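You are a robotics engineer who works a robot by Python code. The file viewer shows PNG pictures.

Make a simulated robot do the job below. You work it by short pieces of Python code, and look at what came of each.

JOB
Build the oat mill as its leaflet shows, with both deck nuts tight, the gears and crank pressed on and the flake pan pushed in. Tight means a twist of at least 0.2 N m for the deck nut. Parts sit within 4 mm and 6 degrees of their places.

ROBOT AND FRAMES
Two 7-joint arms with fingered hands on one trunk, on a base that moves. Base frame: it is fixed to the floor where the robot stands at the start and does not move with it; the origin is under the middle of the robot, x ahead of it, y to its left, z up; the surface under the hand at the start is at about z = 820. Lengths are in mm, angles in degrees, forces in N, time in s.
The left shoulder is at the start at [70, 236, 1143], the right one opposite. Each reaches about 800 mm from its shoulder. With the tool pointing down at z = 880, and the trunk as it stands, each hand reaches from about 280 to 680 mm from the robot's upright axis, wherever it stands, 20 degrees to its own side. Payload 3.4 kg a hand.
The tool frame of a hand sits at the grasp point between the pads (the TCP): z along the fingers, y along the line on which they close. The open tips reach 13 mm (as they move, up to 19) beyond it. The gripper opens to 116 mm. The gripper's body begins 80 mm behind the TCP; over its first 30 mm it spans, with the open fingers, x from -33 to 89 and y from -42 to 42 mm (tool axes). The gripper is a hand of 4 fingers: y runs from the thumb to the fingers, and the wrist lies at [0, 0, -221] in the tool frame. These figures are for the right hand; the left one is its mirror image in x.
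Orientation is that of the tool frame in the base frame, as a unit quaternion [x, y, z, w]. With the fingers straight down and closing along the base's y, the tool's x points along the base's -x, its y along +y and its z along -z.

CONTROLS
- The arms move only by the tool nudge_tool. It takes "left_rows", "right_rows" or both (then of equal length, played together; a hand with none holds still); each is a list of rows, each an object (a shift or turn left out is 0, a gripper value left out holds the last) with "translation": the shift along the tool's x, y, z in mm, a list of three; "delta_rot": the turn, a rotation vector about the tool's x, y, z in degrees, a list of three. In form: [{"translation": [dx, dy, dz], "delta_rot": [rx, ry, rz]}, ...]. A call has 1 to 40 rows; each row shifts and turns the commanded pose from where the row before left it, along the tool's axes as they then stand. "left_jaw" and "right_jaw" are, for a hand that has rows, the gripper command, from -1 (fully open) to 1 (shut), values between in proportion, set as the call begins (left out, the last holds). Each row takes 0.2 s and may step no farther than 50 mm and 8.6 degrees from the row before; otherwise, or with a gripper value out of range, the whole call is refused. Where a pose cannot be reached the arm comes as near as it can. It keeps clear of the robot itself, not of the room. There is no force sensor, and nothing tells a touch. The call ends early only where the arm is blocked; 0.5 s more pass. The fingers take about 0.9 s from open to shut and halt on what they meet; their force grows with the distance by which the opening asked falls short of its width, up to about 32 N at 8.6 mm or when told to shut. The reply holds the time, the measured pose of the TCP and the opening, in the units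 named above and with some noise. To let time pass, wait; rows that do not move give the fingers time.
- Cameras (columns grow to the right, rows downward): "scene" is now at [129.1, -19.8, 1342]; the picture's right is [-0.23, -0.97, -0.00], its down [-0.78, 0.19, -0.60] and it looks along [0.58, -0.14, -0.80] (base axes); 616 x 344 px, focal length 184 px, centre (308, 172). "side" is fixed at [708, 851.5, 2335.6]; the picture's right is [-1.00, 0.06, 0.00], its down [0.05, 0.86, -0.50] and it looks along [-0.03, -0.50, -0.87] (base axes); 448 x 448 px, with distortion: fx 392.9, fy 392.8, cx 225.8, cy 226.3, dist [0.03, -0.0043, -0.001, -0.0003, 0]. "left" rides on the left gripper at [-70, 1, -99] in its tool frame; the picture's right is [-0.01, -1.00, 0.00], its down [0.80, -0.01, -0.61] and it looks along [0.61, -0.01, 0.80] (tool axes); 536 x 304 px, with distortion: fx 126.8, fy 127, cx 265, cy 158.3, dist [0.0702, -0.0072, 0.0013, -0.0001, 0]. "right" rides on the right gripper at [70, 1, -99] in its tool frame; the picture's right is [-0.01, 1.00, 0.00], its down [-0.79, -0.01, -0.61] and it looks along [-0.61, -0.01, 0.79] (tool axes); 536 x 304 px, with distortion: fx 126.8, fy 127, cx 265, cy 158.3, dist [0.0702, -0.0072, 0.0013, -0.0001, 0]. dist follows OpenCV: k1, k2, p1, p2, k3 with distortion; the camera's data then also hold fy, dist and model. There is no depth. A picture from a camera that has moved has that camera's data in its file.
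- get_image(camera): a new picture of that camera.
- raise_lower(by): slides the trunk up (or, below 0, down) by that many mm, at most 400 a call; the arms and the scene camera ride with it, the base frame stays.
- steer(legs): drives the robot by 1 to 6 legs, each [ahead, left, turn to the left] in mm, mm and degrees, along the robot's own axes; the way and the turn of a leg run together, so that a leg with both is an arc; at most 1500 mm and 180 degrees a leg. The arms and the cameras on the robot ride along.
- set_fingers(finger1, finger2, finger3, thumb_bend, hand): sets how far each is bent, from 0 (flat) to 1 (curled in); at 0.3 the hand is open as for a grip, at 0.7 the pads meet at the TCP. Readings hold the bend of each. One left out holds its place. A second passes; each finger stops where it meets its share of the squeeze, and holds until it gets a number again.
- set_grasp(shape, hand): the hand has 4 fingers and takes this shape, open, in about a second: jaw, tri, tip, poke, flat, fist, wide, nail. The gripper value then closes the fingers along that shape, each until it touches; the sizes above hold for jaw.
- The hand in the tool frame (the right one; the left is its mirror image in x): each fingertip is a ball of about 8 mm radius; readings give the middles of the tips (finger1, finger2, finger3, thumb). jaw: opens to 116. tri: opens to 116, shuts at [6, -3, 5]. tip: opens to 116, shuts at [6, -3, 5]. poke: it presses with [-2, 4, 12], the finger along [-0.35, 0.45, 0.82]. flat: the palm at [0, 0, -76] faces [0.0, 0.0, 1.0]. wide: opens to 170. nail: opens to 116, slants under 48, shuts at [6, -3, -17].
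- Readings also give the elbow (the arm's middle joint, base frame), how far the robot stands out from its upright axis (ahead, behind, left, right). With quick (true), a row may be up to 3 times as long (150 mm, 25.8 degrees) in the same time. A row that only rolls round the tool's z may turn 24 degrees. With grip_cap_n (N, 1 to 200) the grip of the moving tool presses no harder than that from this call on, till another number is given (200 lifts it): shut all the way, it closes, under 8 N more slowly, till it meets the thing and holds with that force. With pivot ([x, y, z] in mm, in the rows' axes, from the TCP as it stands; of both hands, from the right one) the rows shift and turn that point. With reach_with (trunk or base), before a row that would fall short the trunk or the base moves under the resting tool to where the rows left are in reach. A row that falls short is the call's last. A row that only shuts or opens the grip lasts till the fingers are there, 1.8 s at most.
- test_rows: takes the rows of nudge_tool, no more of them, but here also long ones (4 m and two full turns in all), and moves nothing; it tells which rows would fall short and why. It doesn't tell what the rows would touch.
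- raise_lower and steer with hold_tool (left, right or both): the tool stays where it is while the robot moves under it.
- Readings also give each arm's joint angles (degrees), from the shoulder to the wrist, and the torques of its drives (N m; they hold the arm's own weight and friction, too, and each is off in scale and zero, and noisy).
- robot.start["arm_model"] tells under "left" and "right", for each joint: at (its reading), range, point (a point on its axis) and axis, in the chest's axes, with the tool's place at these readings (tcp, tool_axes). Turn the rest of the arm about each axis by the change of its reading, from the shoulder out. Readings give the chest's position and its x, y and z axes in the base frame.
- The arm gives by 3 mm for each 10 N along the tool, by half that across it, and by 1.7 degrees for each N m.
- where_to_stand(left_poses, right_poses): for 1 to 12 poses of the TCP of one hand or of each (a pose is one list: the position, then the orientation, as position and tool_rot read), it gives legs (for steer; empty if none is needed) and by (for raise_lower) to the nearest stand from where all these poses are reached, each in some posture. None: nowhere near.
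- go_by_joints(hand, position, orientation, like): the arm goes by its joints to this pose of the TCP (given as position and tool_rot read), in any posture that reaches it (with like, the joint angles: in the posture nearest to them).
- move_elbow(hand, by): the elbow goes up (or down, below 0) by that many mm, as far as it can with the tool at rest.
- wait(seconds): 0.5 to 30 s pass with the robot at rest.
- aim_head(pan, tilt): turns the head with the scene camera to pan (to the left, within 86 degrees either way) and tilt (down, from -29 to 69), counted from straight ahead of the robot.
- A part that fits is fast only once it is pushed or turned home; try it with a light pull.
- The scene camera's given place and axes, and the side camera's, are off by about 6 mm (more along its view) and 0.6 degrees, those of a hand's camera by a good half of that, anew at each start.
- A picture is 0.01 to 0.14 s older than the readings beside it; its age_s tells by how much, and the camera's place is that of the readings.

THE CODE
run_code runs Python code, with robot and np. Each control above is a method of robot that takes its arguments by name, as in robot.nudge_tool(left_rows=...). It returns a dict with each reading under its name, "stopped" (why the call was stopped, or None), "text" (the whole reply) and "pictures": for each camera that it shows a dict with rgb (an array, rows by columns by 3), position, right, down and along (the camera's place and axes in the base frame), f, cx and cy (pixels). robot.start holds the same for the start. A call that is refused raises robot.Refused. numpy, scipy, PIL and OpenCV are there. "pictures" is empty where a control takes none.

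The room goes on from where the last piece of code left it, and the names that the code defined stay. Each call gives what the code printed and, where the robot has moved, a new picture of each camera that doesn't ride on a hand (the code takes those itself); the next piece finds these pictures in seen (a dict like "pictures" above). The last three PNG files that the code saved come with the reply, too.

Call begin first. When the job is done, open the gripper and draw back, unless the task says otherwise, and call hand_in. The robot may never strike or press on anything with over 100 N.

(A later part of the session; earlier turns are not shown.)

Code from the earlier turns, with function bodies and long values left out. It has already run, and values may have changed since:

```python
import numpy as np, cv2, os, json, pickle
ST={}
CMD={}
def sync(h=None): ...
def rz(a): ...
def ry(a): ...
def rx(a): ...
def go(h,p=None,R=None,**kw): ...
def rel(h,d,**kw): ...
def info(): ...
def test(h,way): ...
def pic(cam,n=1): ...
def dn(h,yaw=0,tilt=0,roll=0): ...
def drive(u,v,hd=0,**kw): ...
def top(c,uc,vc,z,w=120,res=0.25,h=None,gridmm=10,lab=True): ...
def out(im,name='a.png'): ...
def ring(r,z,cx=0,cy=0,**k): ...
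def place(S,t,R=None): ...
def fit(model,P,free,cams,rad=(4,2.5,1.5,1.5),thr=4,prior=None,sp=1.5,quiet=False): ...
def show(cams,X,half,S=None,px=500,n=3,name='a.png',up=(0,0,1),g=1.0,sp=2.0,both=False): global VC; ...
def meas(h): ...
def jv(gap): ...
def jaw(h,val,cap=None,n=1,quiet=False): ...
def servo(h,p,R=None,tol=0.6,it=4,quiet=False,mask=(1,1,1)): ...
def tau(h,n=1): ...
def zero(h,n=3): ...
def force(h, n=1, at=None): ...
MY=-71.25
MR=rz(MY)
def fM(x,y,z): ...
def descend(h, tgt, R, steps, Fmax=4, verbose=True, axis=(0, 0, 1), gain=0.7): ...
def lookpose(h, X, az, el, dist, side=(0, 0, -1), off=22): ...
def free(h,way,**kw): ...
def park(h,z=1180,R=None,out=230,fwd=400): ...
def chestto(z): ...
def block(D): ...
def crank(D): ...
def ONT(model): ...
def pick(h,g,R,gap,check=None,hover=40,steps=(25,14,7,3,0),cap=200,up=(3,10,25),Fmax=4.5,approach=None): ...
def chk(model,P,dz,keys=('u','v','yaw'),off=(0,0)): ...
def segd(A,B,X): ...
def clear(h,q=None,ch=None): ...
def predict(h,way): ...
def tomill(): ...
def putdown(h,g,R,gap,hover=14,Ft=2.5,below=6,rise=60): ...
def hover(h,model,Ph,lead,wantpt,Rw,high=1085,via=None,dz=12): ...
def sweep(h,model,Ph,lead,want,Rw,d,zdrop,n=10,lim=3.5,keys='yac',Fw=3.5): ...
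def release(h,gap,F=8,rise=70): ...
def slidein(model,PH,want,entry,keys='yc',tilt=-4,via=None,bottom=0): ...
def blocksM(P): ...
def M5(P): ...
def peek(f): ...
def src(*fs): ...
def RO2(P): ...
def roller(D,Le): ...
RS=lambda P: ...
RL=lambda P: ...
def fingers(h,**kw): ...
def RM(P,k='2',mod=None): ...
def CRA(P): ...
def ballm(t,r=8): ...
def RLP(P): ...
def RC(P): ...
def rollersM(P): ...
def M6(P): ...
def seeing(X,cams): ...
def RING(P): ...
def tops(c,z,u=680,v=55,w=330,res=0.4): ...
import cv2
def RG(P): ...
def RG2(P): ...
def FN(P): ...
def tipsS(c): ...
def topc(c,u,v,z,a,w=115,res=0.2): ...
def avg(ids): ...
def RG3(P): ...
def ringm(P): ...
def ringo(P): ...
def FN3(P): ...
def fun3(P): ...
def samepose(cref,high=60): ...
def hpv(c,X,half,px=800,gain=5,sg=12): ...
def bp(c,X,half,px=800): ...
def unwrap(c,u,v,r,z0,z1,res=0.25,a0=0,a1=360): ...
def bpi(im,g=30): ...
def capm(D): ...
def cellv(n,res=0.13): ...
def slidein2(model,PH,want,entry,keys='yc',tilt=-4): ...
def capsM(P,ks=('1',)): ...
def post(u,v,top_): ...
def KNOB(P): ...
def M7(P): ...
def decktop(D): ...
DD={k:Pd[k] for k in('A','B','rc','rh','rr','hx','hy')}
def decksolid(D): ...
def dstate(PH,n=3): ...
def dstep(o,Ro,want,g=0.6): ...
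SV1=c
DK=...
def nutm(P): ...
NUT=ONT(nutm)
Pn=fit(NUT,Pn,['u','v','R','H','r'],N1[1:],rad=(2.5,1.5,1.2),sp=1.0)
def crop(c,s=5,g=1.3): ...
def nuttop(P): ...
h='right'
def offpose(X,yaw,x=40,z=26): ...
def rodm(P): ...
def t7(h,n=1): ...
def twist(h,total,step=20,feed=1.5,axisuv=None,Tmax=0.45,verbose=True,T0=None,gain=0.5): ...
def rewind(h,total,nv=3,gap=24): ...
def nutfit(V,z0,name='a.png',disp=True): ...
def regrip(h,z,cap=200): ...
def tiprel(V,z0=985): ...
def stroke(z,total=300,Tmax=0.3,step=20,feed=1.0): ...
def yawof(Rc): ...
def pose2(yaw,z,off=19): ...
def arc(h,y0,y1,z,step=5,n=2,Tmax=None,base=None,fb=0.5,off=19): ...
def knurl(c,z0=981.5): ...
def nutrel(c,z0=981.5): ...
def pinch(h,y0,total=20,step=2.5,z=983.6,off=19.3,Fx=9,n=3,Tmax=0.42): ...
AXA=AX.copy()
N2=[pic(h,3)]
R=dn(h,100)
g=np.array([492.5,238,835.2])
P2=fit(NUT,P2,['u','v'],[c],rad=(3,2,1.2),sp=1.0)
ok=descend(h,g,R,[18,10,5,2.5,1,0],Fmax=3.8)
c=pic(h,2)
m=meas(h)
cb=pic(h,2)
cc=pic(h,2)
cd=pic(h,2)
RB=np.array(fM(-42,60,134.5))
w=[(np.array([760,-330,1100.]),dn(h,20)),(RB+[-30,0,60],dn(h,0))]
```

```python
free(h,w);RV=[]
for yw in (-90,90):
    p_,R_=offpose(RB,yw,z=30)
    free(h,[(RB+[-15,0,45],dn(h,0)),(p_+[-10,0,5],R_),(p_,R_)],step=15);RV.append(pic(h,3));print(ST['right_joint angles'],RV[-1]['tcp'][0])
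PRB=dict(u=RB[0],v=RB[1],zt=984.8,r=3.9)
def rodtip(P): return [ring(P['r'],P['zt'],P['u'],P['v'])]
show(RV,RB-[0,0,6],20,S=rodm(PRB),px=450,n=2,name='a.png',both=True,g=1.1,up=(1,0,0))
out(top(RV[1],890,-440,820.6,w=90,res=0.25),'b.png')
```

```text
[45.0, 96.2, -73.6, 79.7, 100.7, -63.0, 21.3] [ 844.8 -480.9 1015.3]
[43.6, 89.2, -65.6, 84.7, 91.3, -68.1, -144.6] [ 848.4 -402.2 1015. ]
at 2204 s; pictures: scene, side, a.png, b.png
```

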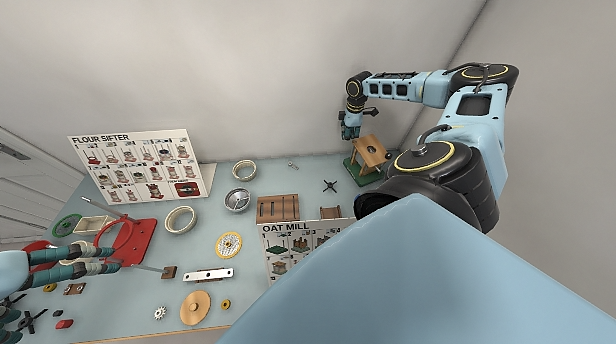

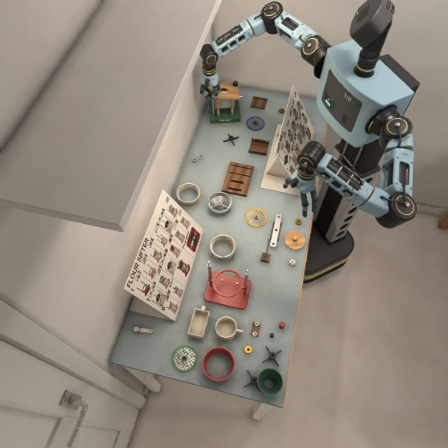

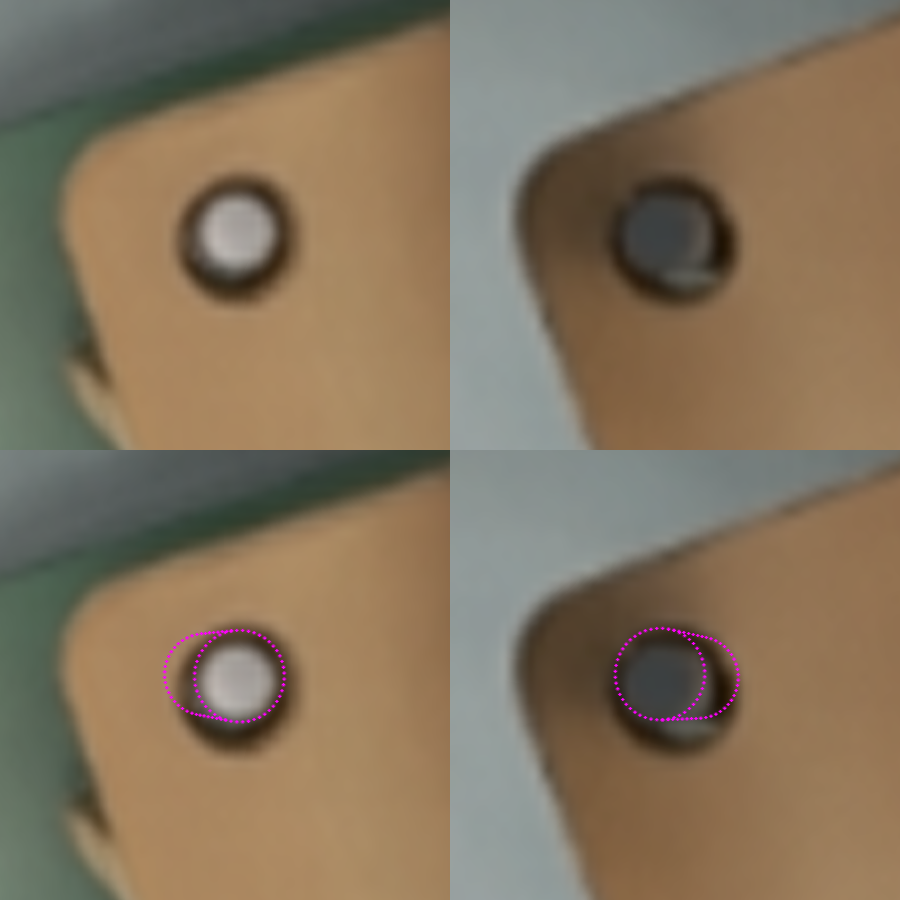

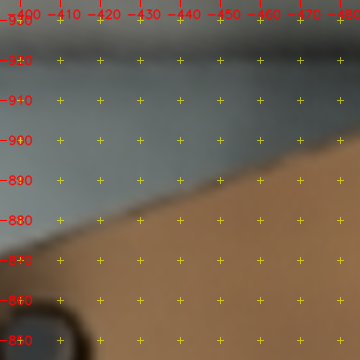

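```python
p,R=lookpose('right',fM(0,0,112),108.75,14,190)
w=[(CMD[h][0]+[-20,0,70],dn(h,60)),(np.array([790,-440,1100.]),dn(h,0)),(p+[0,0,90],R),(p,R)]
predict(h,w);print(test(h,w));free(h,w)
SV2=pic(h,3)
DK=place([decksolid(dict(DD))],np.array(fM(0,0,118.3)),MR)
show([SV1,SV2],fM(-40,0,108),85,S=DK,px=900,n=2,name='a.png',both=False)
```

```text
predict True [  97.   65. -145.  103.   56.  -99.   71.] {'up': 213, 'el': 224, 'fore': 198, 'hand': 196, 'cam': 210, 'wall': 71}
every row is in reach
True
Traceback (most recent call last):
  File "code235", line 5, in <module>
    DK=place([decksolid(dict(DD))],np.array(fM(0,0,118.3)),MR)
ValueError: dictionary update sequence element #0 has length 8; 2 is required
at 2211 s; pictures: scene, side
```

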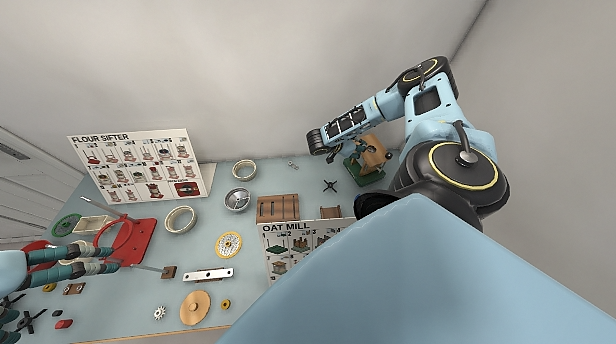

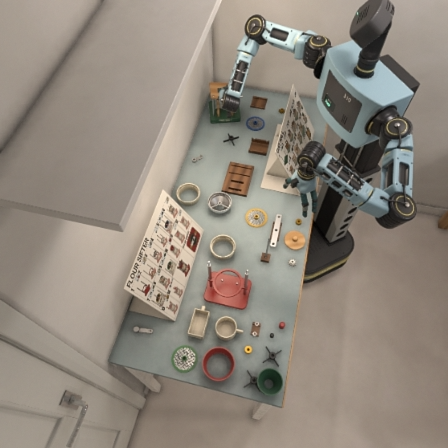

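```python
show([SV1,SV2],fM(-40,0,112),85,S=None,px=900,n=2,name='a.png',both=False)
```

```text
at 2211 s; pictures: a.png
```

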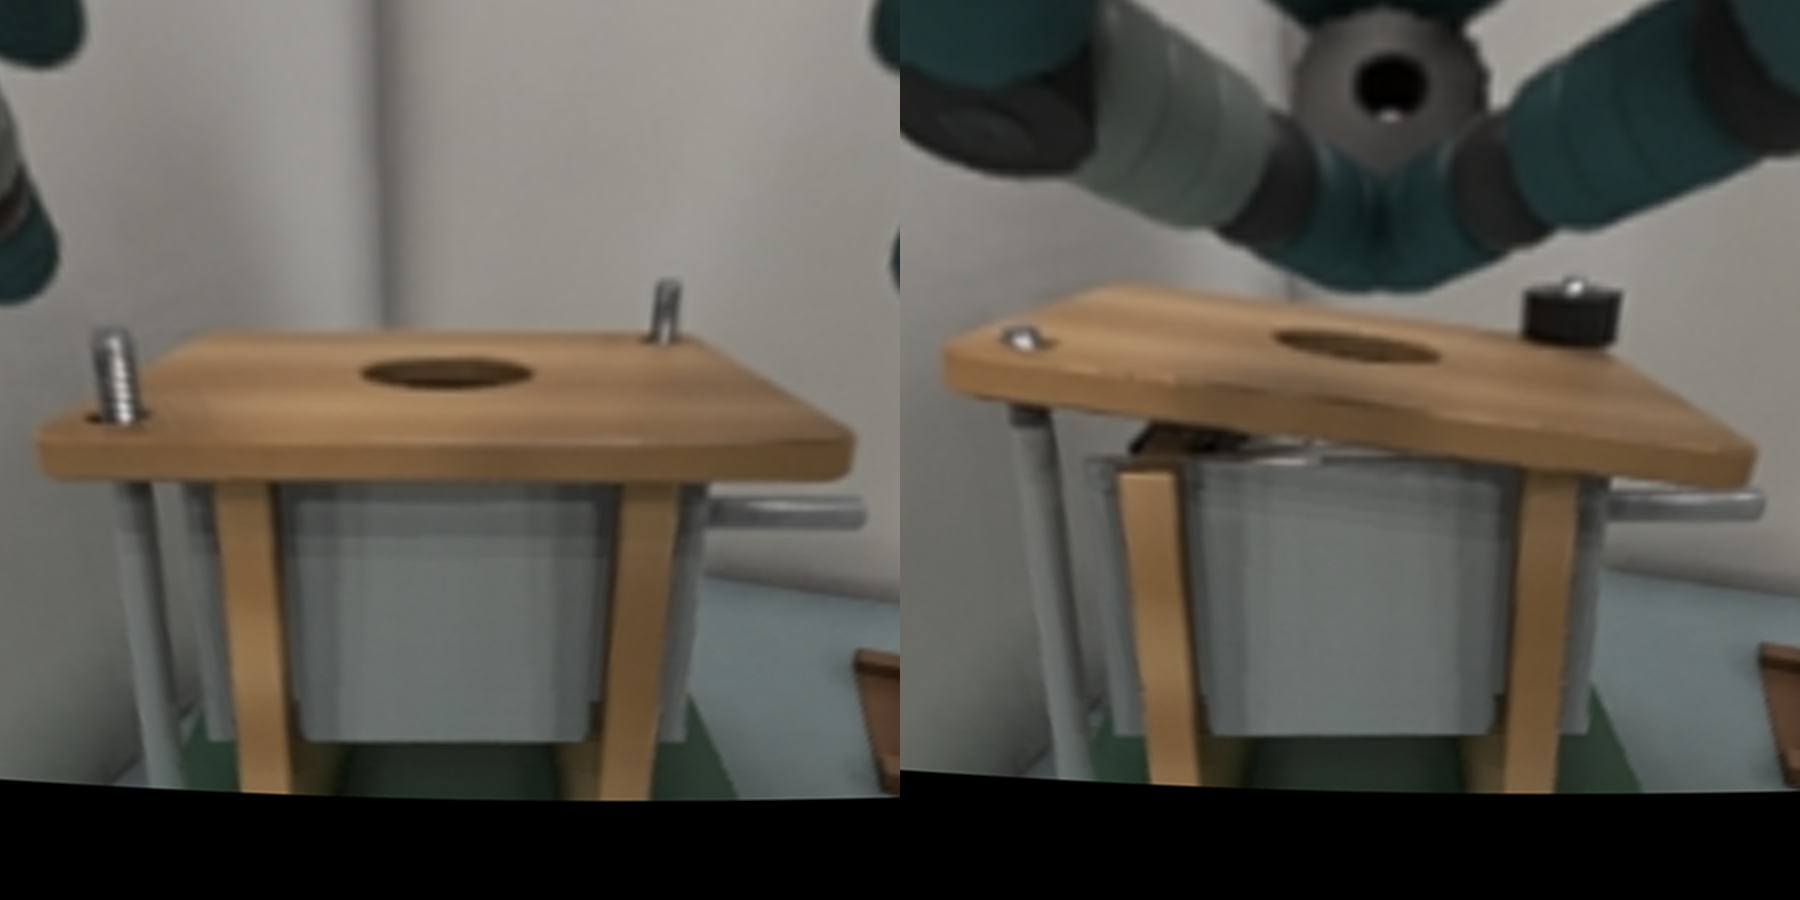

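```python
sync(h);p0=CMD[h][0]
w=[(p0+[0,0,90],None),(np.array([790,-400,1100.]),dn(h,0)),(np.array([830,-290,1000.]),dn(h,0))];predict(h,w);print(test(h,w));free(h,w)
c=pic(h,2);out(top(c,820,-310,822,w=260,res=0.35),'a.png')
predict(h,[(np.array([835,-290,835.]),dn(h,0))])
```

```text
predict True [ 113.   70. -145.   88.  101.  -57.  -39.] {'up': 173, 'el': 164, 'fore': 189, 'hand': 202, 'cam': 209, 'wall': 69}
every row is in reach
True
predict True [  68.   53. -122.   57.  109.  -41.  -51.] {'up': 182, 'el': 194, 'fore': 217, 'hand': 308, 'cam': 259, 'wall': 181}
at 2215 s; pictures: scene, side, a.png
```

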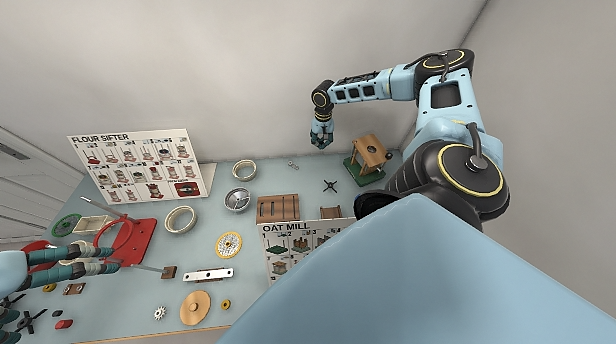

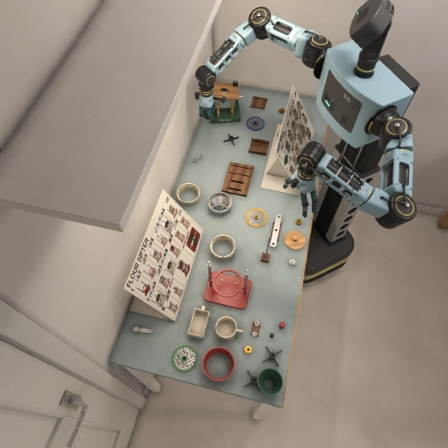

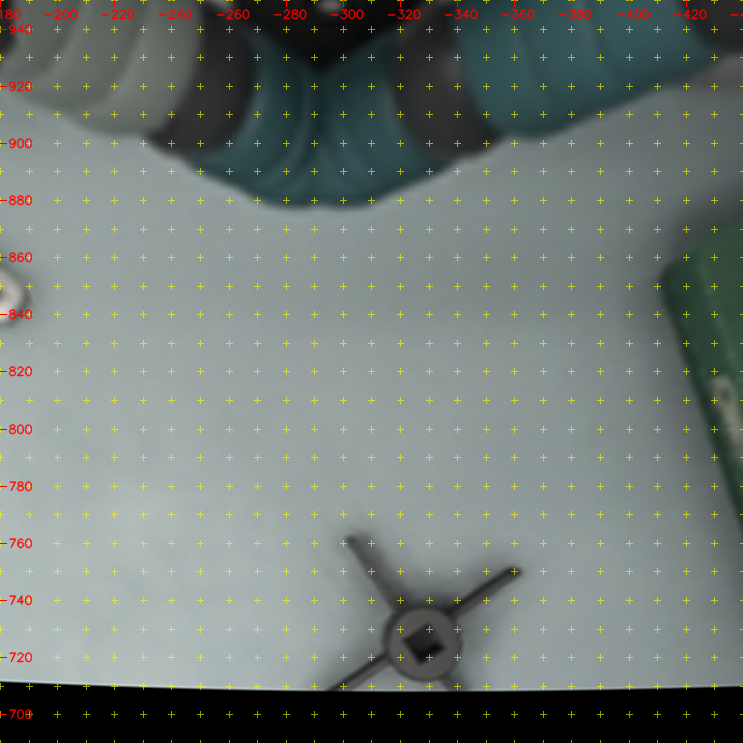

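```python
R=dn(h,0);g2=np.array([825,-290,834.5])
free(h,[(g2+[0,0,25],R)],step=25)
putdown(h,g2,R,24,hover=10,Ft=2.5,below=3,rise=40)
c=pic(h,2);P2.update(u=825,v=-290);P2=fit(NUT,P2,['u','v'],[c],rad=(3,2,1.2),sp=1.0)
AX=AXA.copy()
w=[(np.array([810,-300,1040.]),R),(np.array([770,-480,1060.]),dn(h,-60)),pose2(-150,1015)];predict(h,w);print(test(h,w));free(h,w,jaw=jv(38))
c=pic(h,3);print(nutrel(c));out(cv2.resize(c['rgb'],None,fx=3,fy=3,interpolation=cv2.INTER_CUBIC),'a.png')
```

```text
down at [ 824.8 -289.8  833.6] F [ 1.1 -0.4  4.4]
fit u=824.3(0.3) v=-287.7(0.3) n 96 med 0.09
predict True [ 103.  125. -117.   97.   80.  -75.   75.] {'up': 197, 'el': 194, 'fore': 199, 'hand': 234, 'cam': 239, 'wall': 38}
every row is in reach
True
(array([17.3,  0.8, 34.9]), np.float64(-2.624887371408908), array([ 761.4, -558.9,  981.5]))
at 2233 s; pictures: scene, side, a.png
```

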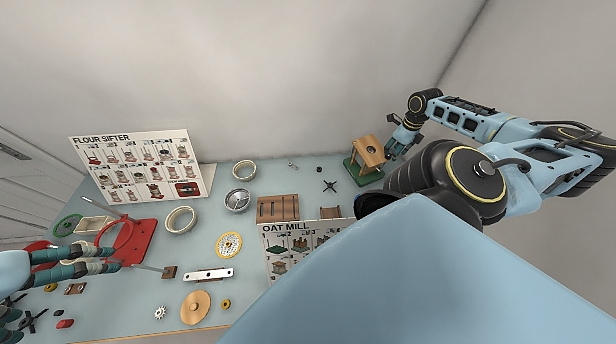

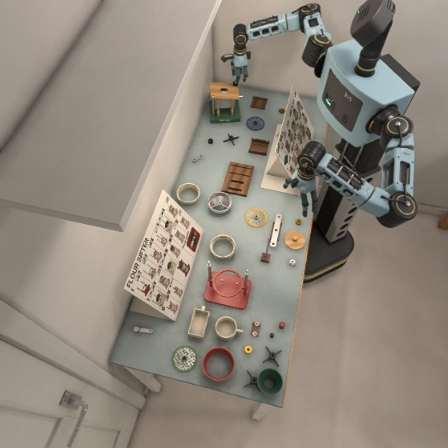

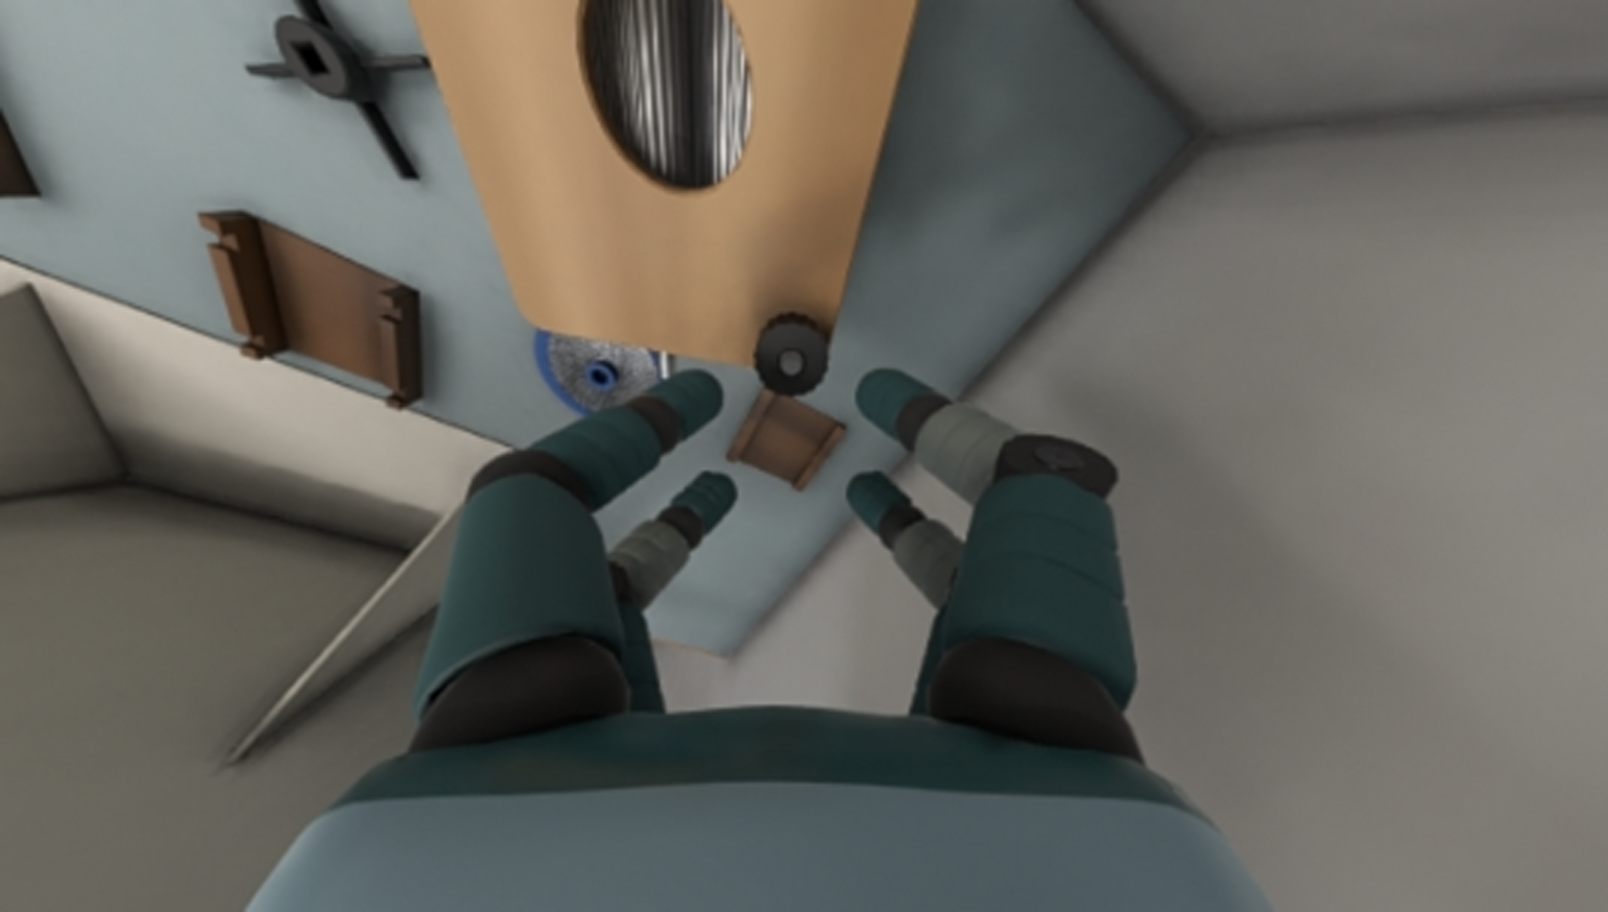

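```python
def decktilt(P):
    S=decksolid(dict(DD));Rt=rx(P['t'])@ry(P['s']);o=np.array([0,-41,110.3])
    return place(S,np.array(fM(0,0,0))+MR@(o+Rt@(np.array([P['x'],P['y'],118.3])-o))+[0,0,P['dz']],MR@rz(P['w'])@Rt)
PDT=dict(x=0,y=0,dz=0,t=8,s=0,w=0)
PDT=fit(decktilt,PDT,['x','y','t','w'],[SV2,c],rad=(4,2.5,1.5),sp=3)
def dtilt(c,P):
    return fit(decktilt,P,['x','y','t','w'],[c],rad=(3,2,1.2),sp=3,quiet=True,prior=None)
def pinch(h,y0,total=20,step=2.5,z=983.6,off=19.3,Fx=9,n=3,Tmax=0.42,sg=1,z0=981.5,Tmin=None):
    servo(h,*pose2(y0,z+4,off),tol=0.7,it=3,quiet=True);descend(h,*pose2(y0,z,off),[1.5,0],Fmax=50,verbose=False)
    for i in range(3):
        c=pic(h,2);r,ph,X=nutrel(c,z0);e=np.array([r[0]-off,r[1],0])
        if np.linalg.norm(e)<0.6: break
        rel(h,0.7*(c['tcp'][1]@e),step=2,tol=15)
    print('start rel',r,'phase %.1f'%ph,'z %.1f'%c['tcp'][0][2]);zero(h)
    jaw(h,jv(30),n=1,quiet=True);jaw(h,1,cap=7,n=2,quiet=True);jaw(h,1,cap=200,n=2,quiet=True);print('tips',ST[h+'_fingertips'])
    log=[];y=0
    while y<total-0.01:
        p,Rc=CMD[h];a=p+Rc@np.array([off,0,0]);Rn=rz(-step*sg)@Rc
        go(h,a-Rn@np.array([off,0,0]),Rn,step=5,ang=5,tol=15);y+=step
        tq=tau(h,n);c=pic(h,1);Ft=c['tcp'][1].T@force(h);T_=tq[6]-0.03*sg+off*1e-3*Ft[1];r,ph2,X=nutrel(c,z0)
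        print('%.1f t7 %.2f T %.2f'%(y,tq[6],T_),'F',Ft,'rel',r,'ph %.1f'%ph2);log.append((y,tq[6],T_))
        if abs(Ft[0])>Fx or abs(T_)>Tmax: break
    jaw(h,jv(38),cap=200,n=2,quiet=True);rel(h,(0,0,4),step=3,tol=15);c=pic(h,3);print('end phase %.1f'%nutrel(c,z0)[1]);sync(h)
    return np.array(log)
free(h,[pose2(-160,995)],step=10)
L=pinch(h,-160,total=90,step=6,sg=-1,z=983.3,n=2)
rel(h,(0,0,25),step=10);c=pic(h,2);print(dtilt(c,PDT))
```

```text
fit x=1.0(0.2) y=0.7(0.3) t=8.1(0.1) w=1.0(0.4) n 401 med 0.35
start rel [19.1 -0.4  2.1] phase -0.6 z 983.7
tips [[19.0, 16.5, 3.4], [-19.2, 7.7, 3.4], [-19.3, -1.8, 3.5], [19.3, -19.1, 3.4]]
6.0 t7 -0.12 T -0.12 F [-2.6 -1.4  2.7] rel [18.7 -0.3  1.7] ph 2.5
12.0 t7 -0.22 T -0.21 F [-3.5 -1.5  1.4] rel [19.  -0.3  1.1] ph 6.0
18.0 t7 -0.33 T -0.32 F [-2.5 -1.5  0.9] rel [19.  -0.4  1.2] ph -3.5
24.0 t7 -0.20 T -0.21 F [-2.4 -2.2  2.5] rel [19.2 -0.5  0.9] ph 5.4
30.0 t7 -0.17 T -0.16 F [-2.1 -0.9  2.5] rel [19.  -0.7  0.9] ph -2.5
36.0 t7 -0.23 T -0.19 F [1.7 0.7 2.8] rel [19.1 -0.6  1.2] ph 2.2
42.0 t7 -0.24 T -0.18 F [ 0.9  1.7 -0. ] rel [19.  -0.5  1.1] ph -7.8
48.0 t7 -0.22 T -0.16 F [2.4 1.5 2.3] rel [18.8 -0.5  2. ] ph -0.0
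54.0 t7 -0.15 T -0.13 F [ 2.5 -0.9  2.8] rel [19.4 -0.7  1. ] ph 6.1
60.0 t7 -0.14 T -0.13 F [ 2.6 -0.8  1. ] rel [19.6 -0.8  0.2] ph -5.3
66.0 t7 -0.15 T -0.13 F [ 4.  -0.8  0.8] rel [18.8 -0.7  1.9] ph -1.8
72.0 t7 -0.20 T -0.11 F [-0.7  2.7 -0.3] rel [18.9 -0.5  1.2] ph 3.4
78.0 t7 -0.17 T -0.16 F [-2.  -1.3 -0.7] rel [18.7 -1.   1.2] ph 8.4
84.0 t7 -0.15 T -0.10 F [-1.4  0.8 -0.5] rel [19.1 -0.8  0.6] ph -3.9
90.0 t7 -0.06 T -0.03 F [-0.4 -0.3  0. ] rel [18.6 -0.9  1.5] ph 3.2
end phase 2.2
{'x': -0.44591891571594106, 'y': 0.5229407338264327, 'dz': 0, 't': 7.238606462934349, 's': 0, 'w': -0.8127212531614191}
at 2269 s; pictures: scene, side
```

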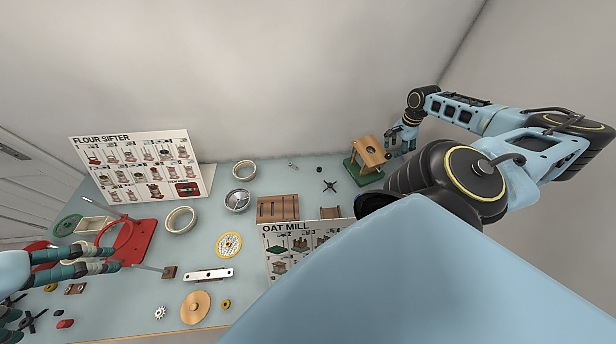

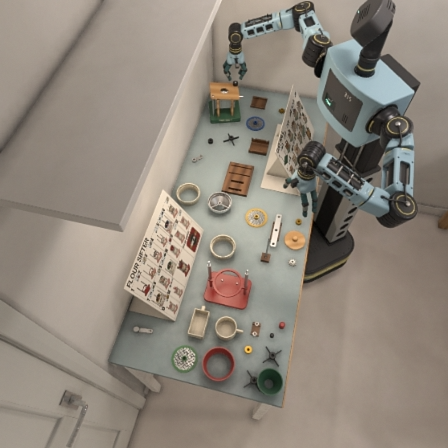

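```python
free(h,[pose2(-120,1005),pose2(-160,995)],step=10)
L=pinch(h,-160,total=100,step=10,sg=-1,z=983.6,n=2,z0=981.8)
rel(h,(0,0,25),step=10);free(h,[pose2(-120,1030)]);c=pic(h,2);Pd=dtilt(c,PDT);print(Pd)
show([c],fM(0,0,118),100,S=decktilt(Pd),px=900,n=1,name='a.png')
```

```text
start rel [19.   0.1  2.9] phase 3.0 z 984.6
tips [[19.1, 17.3, 4.4], [-18.6, 5.3, 2.9], [-18.5, -4.1, 4.0], [18.7, -18.0, 2.3]]
10.0 t7 -0.04 T -0.06 F [-0.6 -2.4  3.4] rel [19.1 -0.3  2.3] ph 9.1
20.0 t7 -0.03 T -0.05 F [ 0.2 -2.6  5.6] rel [19.3 -0.5  2.4] ph 0.1
30.0 t7 -0.02 T -0.04 F [ 4.1 -2.7  5.5] rel [19.7 -0.5  2.6] ph 9.8
40.0 t7 -0.03 T -0.05 F [ 3.1 -2.5  5. ] rel [19.9 -0.5  1.9] ph 0.5
50.0 t7 -0.04 T -0.04 F [ 4.3 -1.2  6. ] rel [18.9 -0.4  3.5] ph -8.3
60.0 t7 -0.06 T -0.04 F [ 4.  -1.   3.7] rel [19.1 -0.4  2.8] ph 1.7
70.0 t7 -0.04 T -0.02 F [ 3.9 -0.3  4. ] rel [18.9 -0.4  3. ] ph -8.3
80.0 t7 -0.06 T -0.02 F [5.5 0.4 5.9] rel [19.7 -0.5  2.3] ph 2.3
90.0 t7 -0.08 T -0.00 F [3.  2.2 4. ] rel [20.1 -0.3  2.3] ph 9.8
100.0 t7 -0.08 T -0.01 F [2.5 2.5 3.7] rel [19.6 -0.3  3. ] ph -0.2
end phase 0.3
{'x': -0.8514868144384442, 'y': -0.05988789857802077, 'dz': 0, 't': 6.757241732728103, 's': 0, 'w': -0.019288456089162305}
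at 2300 s; pictures: scene, side, a.png
```

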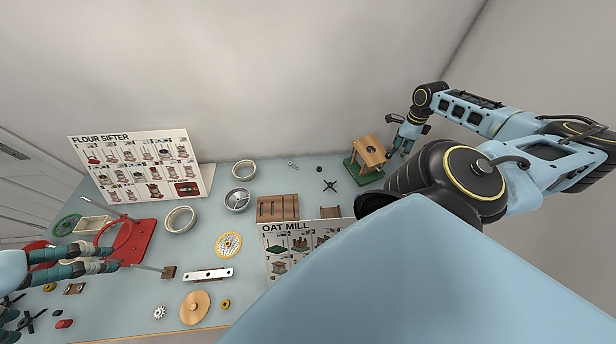

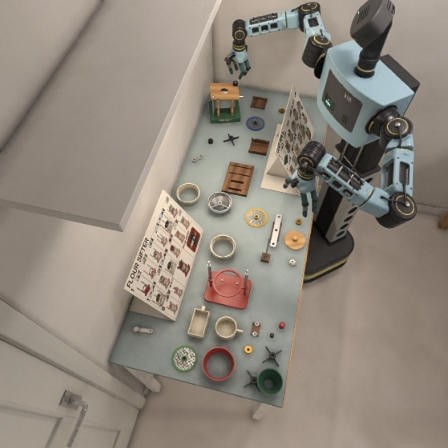

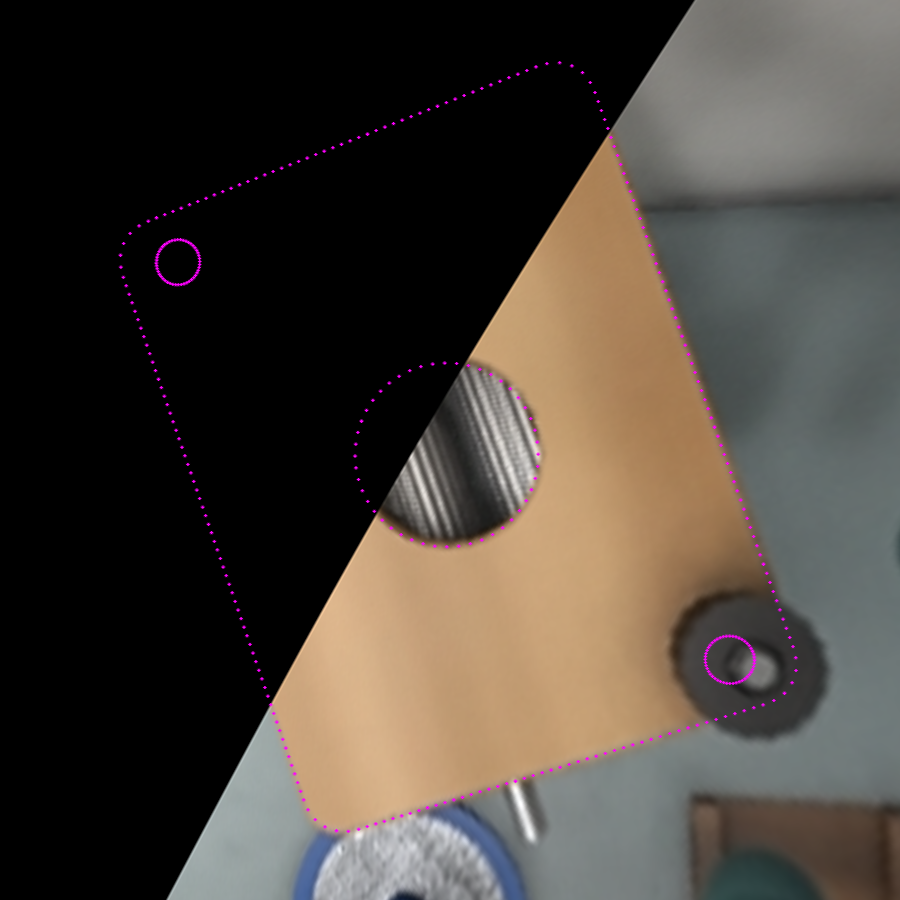

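```python
R=dn(h,MY);X=np.array(fM(0,30,118.3+13.5))
free(h,[(X+[0,0,60],R)],jaw=1,cap=200);print(clear(h));servo(h,X+[0,0,18],R,tol=1.0);rel(h,(0,0,-3),step=3);zero(h)
for i in range(14):
    rel(h,(0,0,-1.6),step=2,tol=15);m=meas(h);F=force(h,2);print((m[0]-X),F)
    if F[2]>6: break
rel(h,(0,0,30),step=8,tol=15);c=pic(h,2)
p,R=lookpose('right',fM(0,0,112),108.75,14,190)
w=[(np.array([790,-440,1100.]),dn(h,MY)),(p+[0,0,90],R),(p,R)];predict(h,w);print(test(h,w))
```

```text
{'up': 205, 'el': 208, 'fore': 232, 'hand': 312, 'cam': 318, 'wall': 74}
servo right [ 832.3 -489.2  999.8] e [ 0.  -0.5 -0. ] [ 0.1 -0.2 -0.2] n 3
[-0.2 -0.5 14.2] [-0.1  0.   0.2]
[-0.5 -1.1 12.3] [-0.2 -0.   0.3]
[-1.2 -1.7 10.5] [-0.1 -0.1  0.4]
[ 0.7 -1.1  8.6] [-0.2  0.1  0.3]
[ 0.6 -1.1  6.5] [ 0.4 -0.   2.7]
[-0.1 -1.2  6.2] [0.1 0.1 3.7]
[-0.4 -1.1  5.6] [ 1.7 -0.5  5.1]
[-0.4 -0.4  5.1] [ 2.4 -1.   7.9]
predict True [  96.   64. -145.  102.   56.  -98.   72.] {'up': 212, 'el': 214, 'fore': 198, 'hand': 196, 'cam': 244, 'wall': 60}
every row is in reach
True
at 2316 s; pictures: scene, side
```

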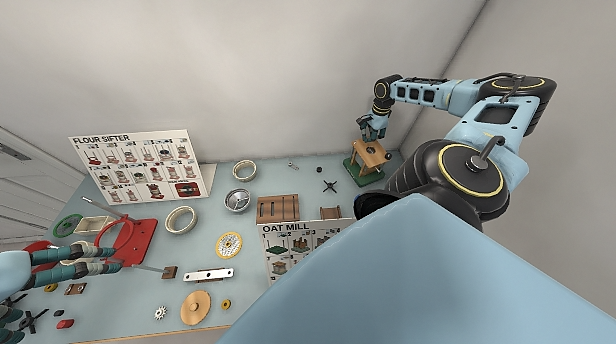

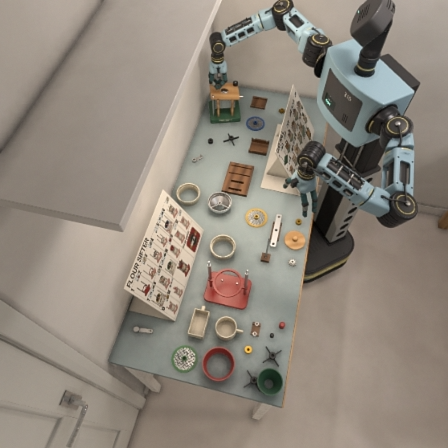

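```python
free(h,w,jaw=jv(90));SV3=pic(h,3)
show([SV2,SV3],fM(-40,0,112),85,S=None,px=900,n=2,name='a.png',both=False)
show([SV1,SV2,SV3],fM(-42,60,122),25,S=None,px=500,n=3,name='b.png',both=False)
show([SV1,SV2,SV3],fM(42,-60,122),25,S=None,px=500,n=3,name='c.png',both=False)
```

```text
at 2320 s; pictures: scene, side, a.png, b.png, c.png
```

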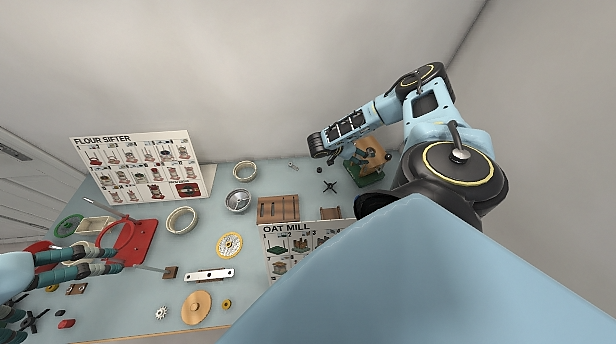

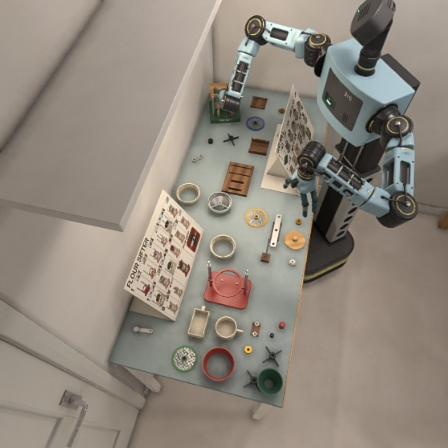

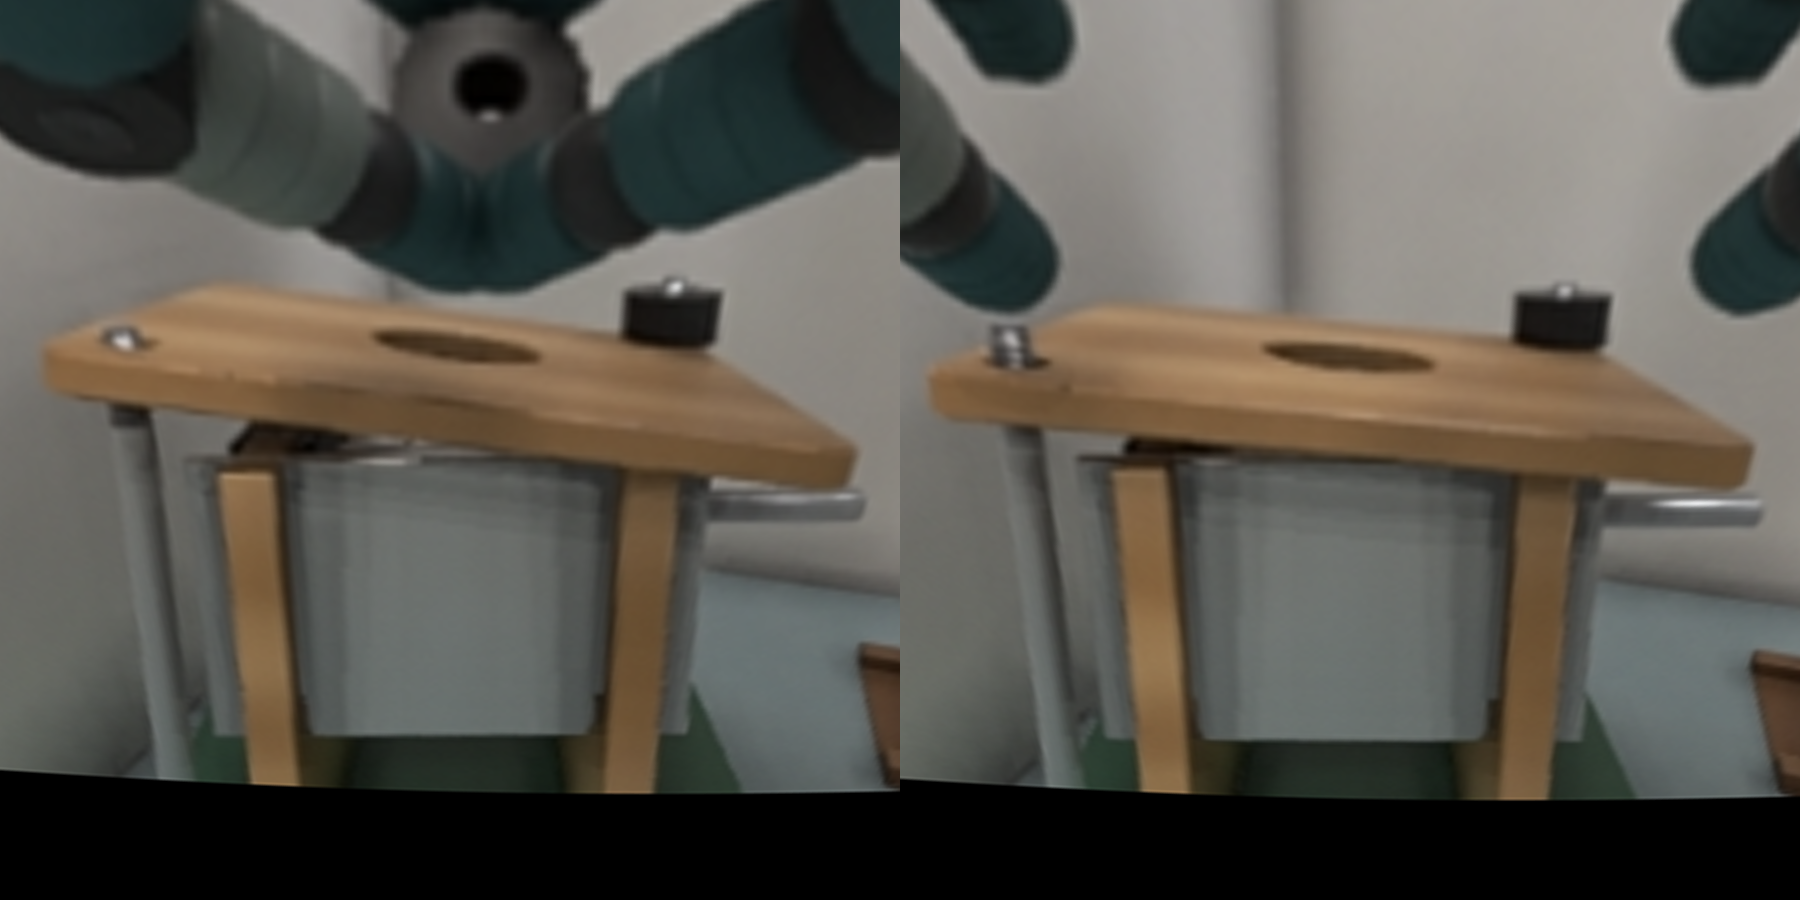

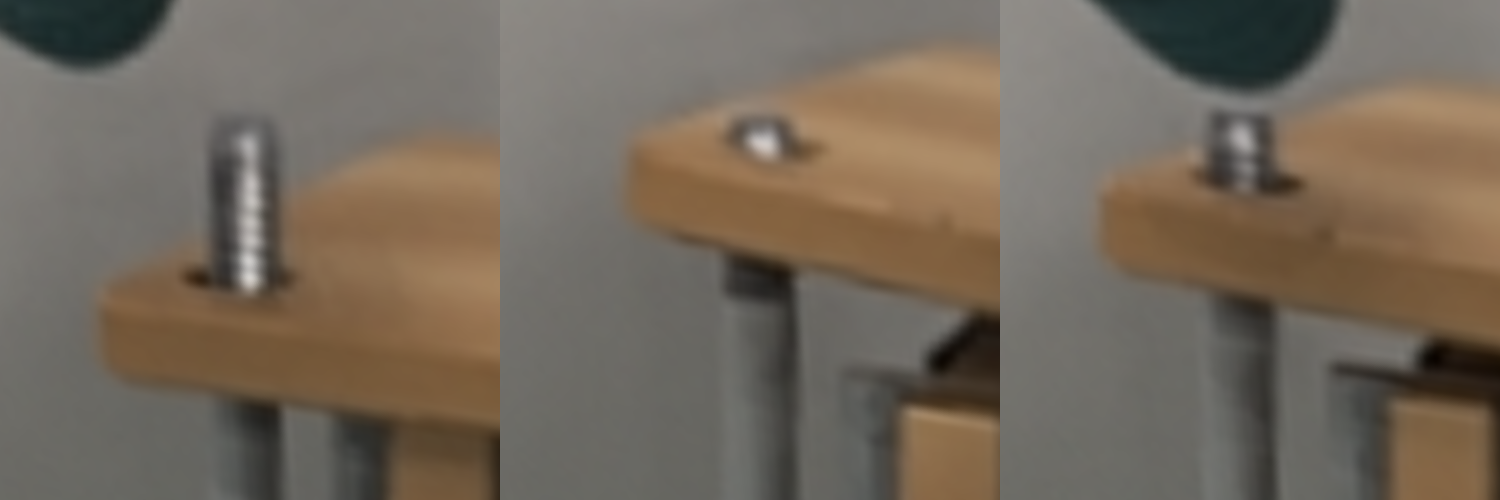

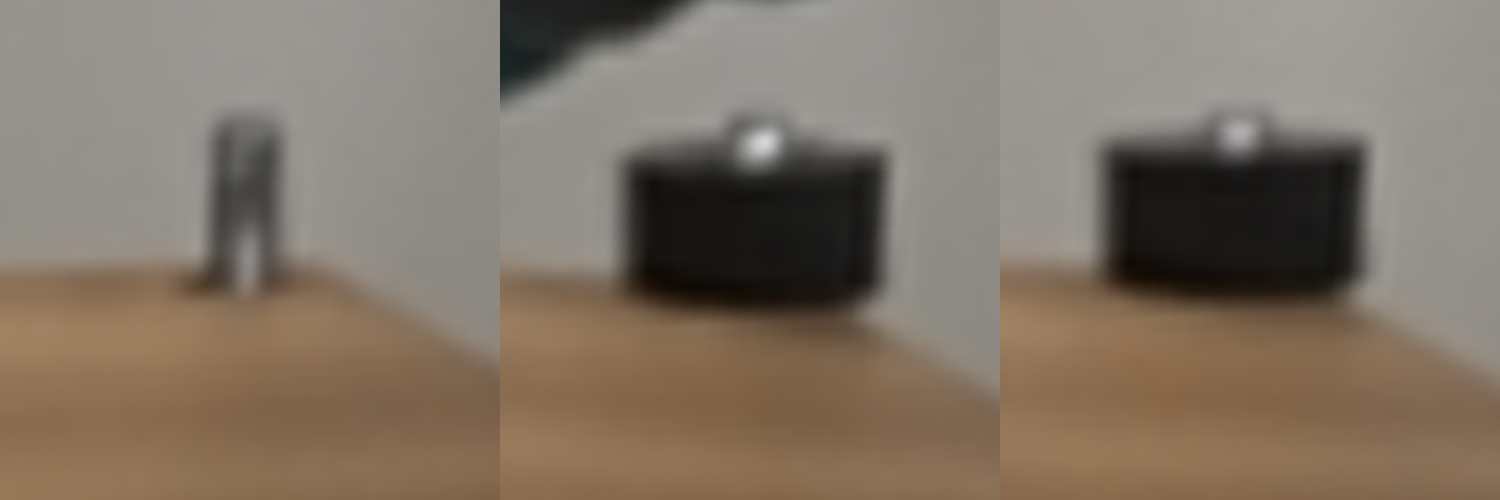

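```python
sync(h);p0=CMD[h][0]
w=[(p0+[0,0,90],None),(np.array([780,-480,1080.]),dn(h,MY)),(np.array([AX[0],AX[1],1020.]),dn(h,-140)),(np.array([AX[0],AX[1],1000.]),dn(h,-200))];predict(h,w);print(test(h,w));free(h,w,jaw=jv(24))
print(ST['right_joint angles'],clear(h))
regrip(h,984.3)
L=twist(h,-280,40,feed=1.25,axisuv=AX,T0=0.0,Tmax=0.3,verbose=False);print([round(float(x),2) for x in L[:,1]],L[-1,2:5])
jaw(h,jv(30),n=2,quiet=True);rel(h,(0,0,25),step=8);sync(h)
free(h,[(np.array(fM(0,-30,190)),dn(h,19))],jaw=jv(100));c=pic(h,2);Pd=dict(PDT);Pd['t']=4;Pd=dtilt(c,Pd);print(Pd)
show([c],fM(0,0,118),100,S=decktilt(Pd),px=900,n=1,name='a.png')
```

```text
predict True [ 142.  136. -127.   92.   56.  -94.  117.] {'up': 95, 'el': 80, 'fore': 104, 'hand': 200, 'cam': 242, 'wall': 60}
every row is in reach
True
[116.8, 124.6, -125.1, 92.9, 74.7, -78.4, 124.4] {'up': 171, 'el': 161, 'fore': 176, 'hand': 247, 'cam': 348, 'wall': 47}
right jaw 1 gap 0.3 tips [[18.9, 3.9, 3.7], [-18.6, 3.8, 4.7], [-18.2, -3.7, 4.5], [18.5, -4.0, 5.5]]
F [ 1.7 -1.3  3.9] [ 760.1 -558.6  987. ]
[-0.05, -0.05, -0.06, -0.05, -0.05, -0.06, -0.04] [ 761.3 -559.2  985.4]
{'x': -1.72014737108427, 'y': -0.7746187243894025, 'dz': 0, 't': 0.6829183225955329, 's': 0, 'w': -1.2014389545056814}
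at 2346 s; pictures: scene, side, a.png
```

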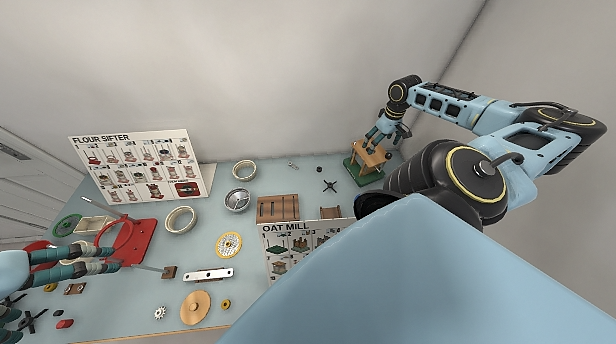

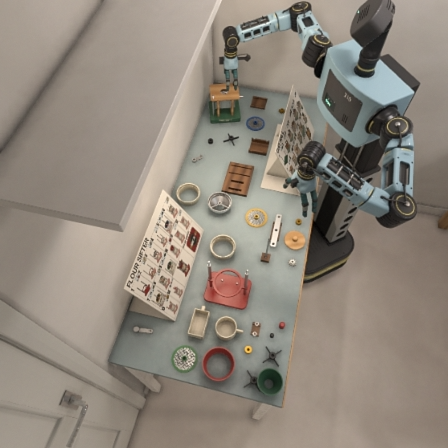

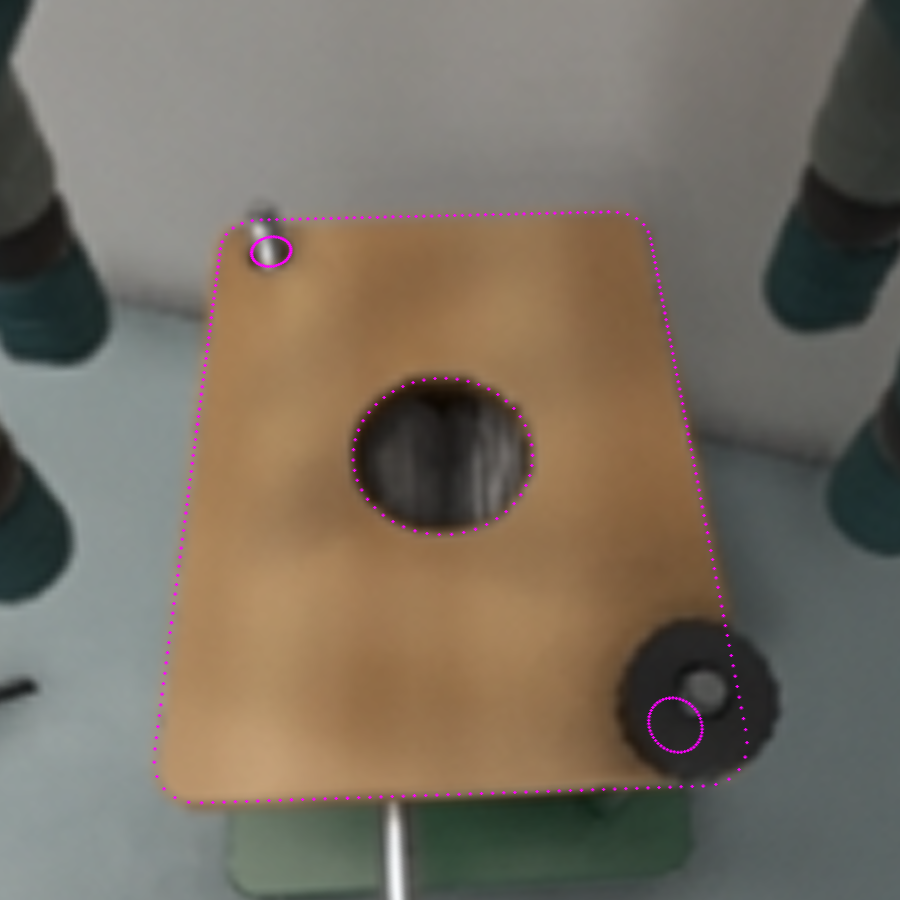

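```python
R=dn(h,0);g=np.array([P2['u'],P2['v'],835.0])
w=[(np.array([800,-400,1060.]),dn(h,5)),(g+[0,0,190],R),(g+[0,0,45],R)];predict(h,w);free(h,w,jaw=jv(24))
servo(h,g+[0,0,28],R,tol=0.8);zero(h)
c=pic(h,3);P2=fit(NUT,P2,['u','v'],[c],rad=(3,2,1.2),sp=1.0);g[:2]=P2['u'],P2['v']
ok=descend(h,g,R,[18,10,5,2.5,1,0],Fmax=4.2,verbose=False);print(ok,meas(h)[0]-g,force(h))
if meas(h)[0][2]>835.6: rel(h,(0,0,-1),step=2)
jaw(h,jv(12),n=2);jaw(h,1,cap=7,n=3);jaw(h,1,cap=200,n=3);m=meas(h);print(m[0]);cb=pic(h,2)
descend(h,m[0],R,[3,8,20],Fmax=8,verbose=False);cc=pic(h,2)
free(h,[(np.array([820,-290,1040.]),R),(RB+[-20,30,55],dn(h,40))],step=25);RV=[]
p_,R_=offpose(RB,90,z=30);free(h,[(p_+[-10,0,5],R_),(p_,R_)],step=15);RV.append(pic(h,3))
out(np.hstack([crop(c) for c in (cb,cc,RV[0])]),'a.png')
show(RV,RB-[0,0,6],20,S=rodm(PRB),px=450,n=2,name='b.png',both=True,g=1.1,up=(1,0,0))
```

```text
predict True [  79.   60. -128.   71.  102.  -44.  -42.] {'up': 200, 'el': 199, 'fore': 218, 'hand': 266, 'cam': 224, 'wall': 54}
servo right [ 823.9 -287.5  864.4] e [ 0.3 -0.3 -1.4] [-0.1  0.  -0.4] n 4
fit u=825.5(0.3) v=-287.5(0.3) n 108 med 0.13
True [-1.1 -0.4  0.7] [-0.2  0.9 -0.9]
right jaw 0.79 gap 9.8 tips [[19.2, 10.6, 3.5], [-18.5, 10.3, 4.2], [-19.1, -9.6, 3.0], [18.4, -11.1, 4.4]]
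right jaw 1 gap 0.0 tips [[19.0, 3.2, 3.0], [-18.9, 6.0, 4.9], [-19.1, -5.9, 4.5], [19.9, -2.7, 4.2]]
right jaw 1 gap 0.0 tips [[19.3, 4.1, 4.9], [-19.2, 2.2, 3.3], [-18.5, -3.8, 3.5], [19.1, -1.6, 2.8]]
[ 823.7 -288.   834.3]
at 2369 s; pictures: scene, side, a.png, b.png
```

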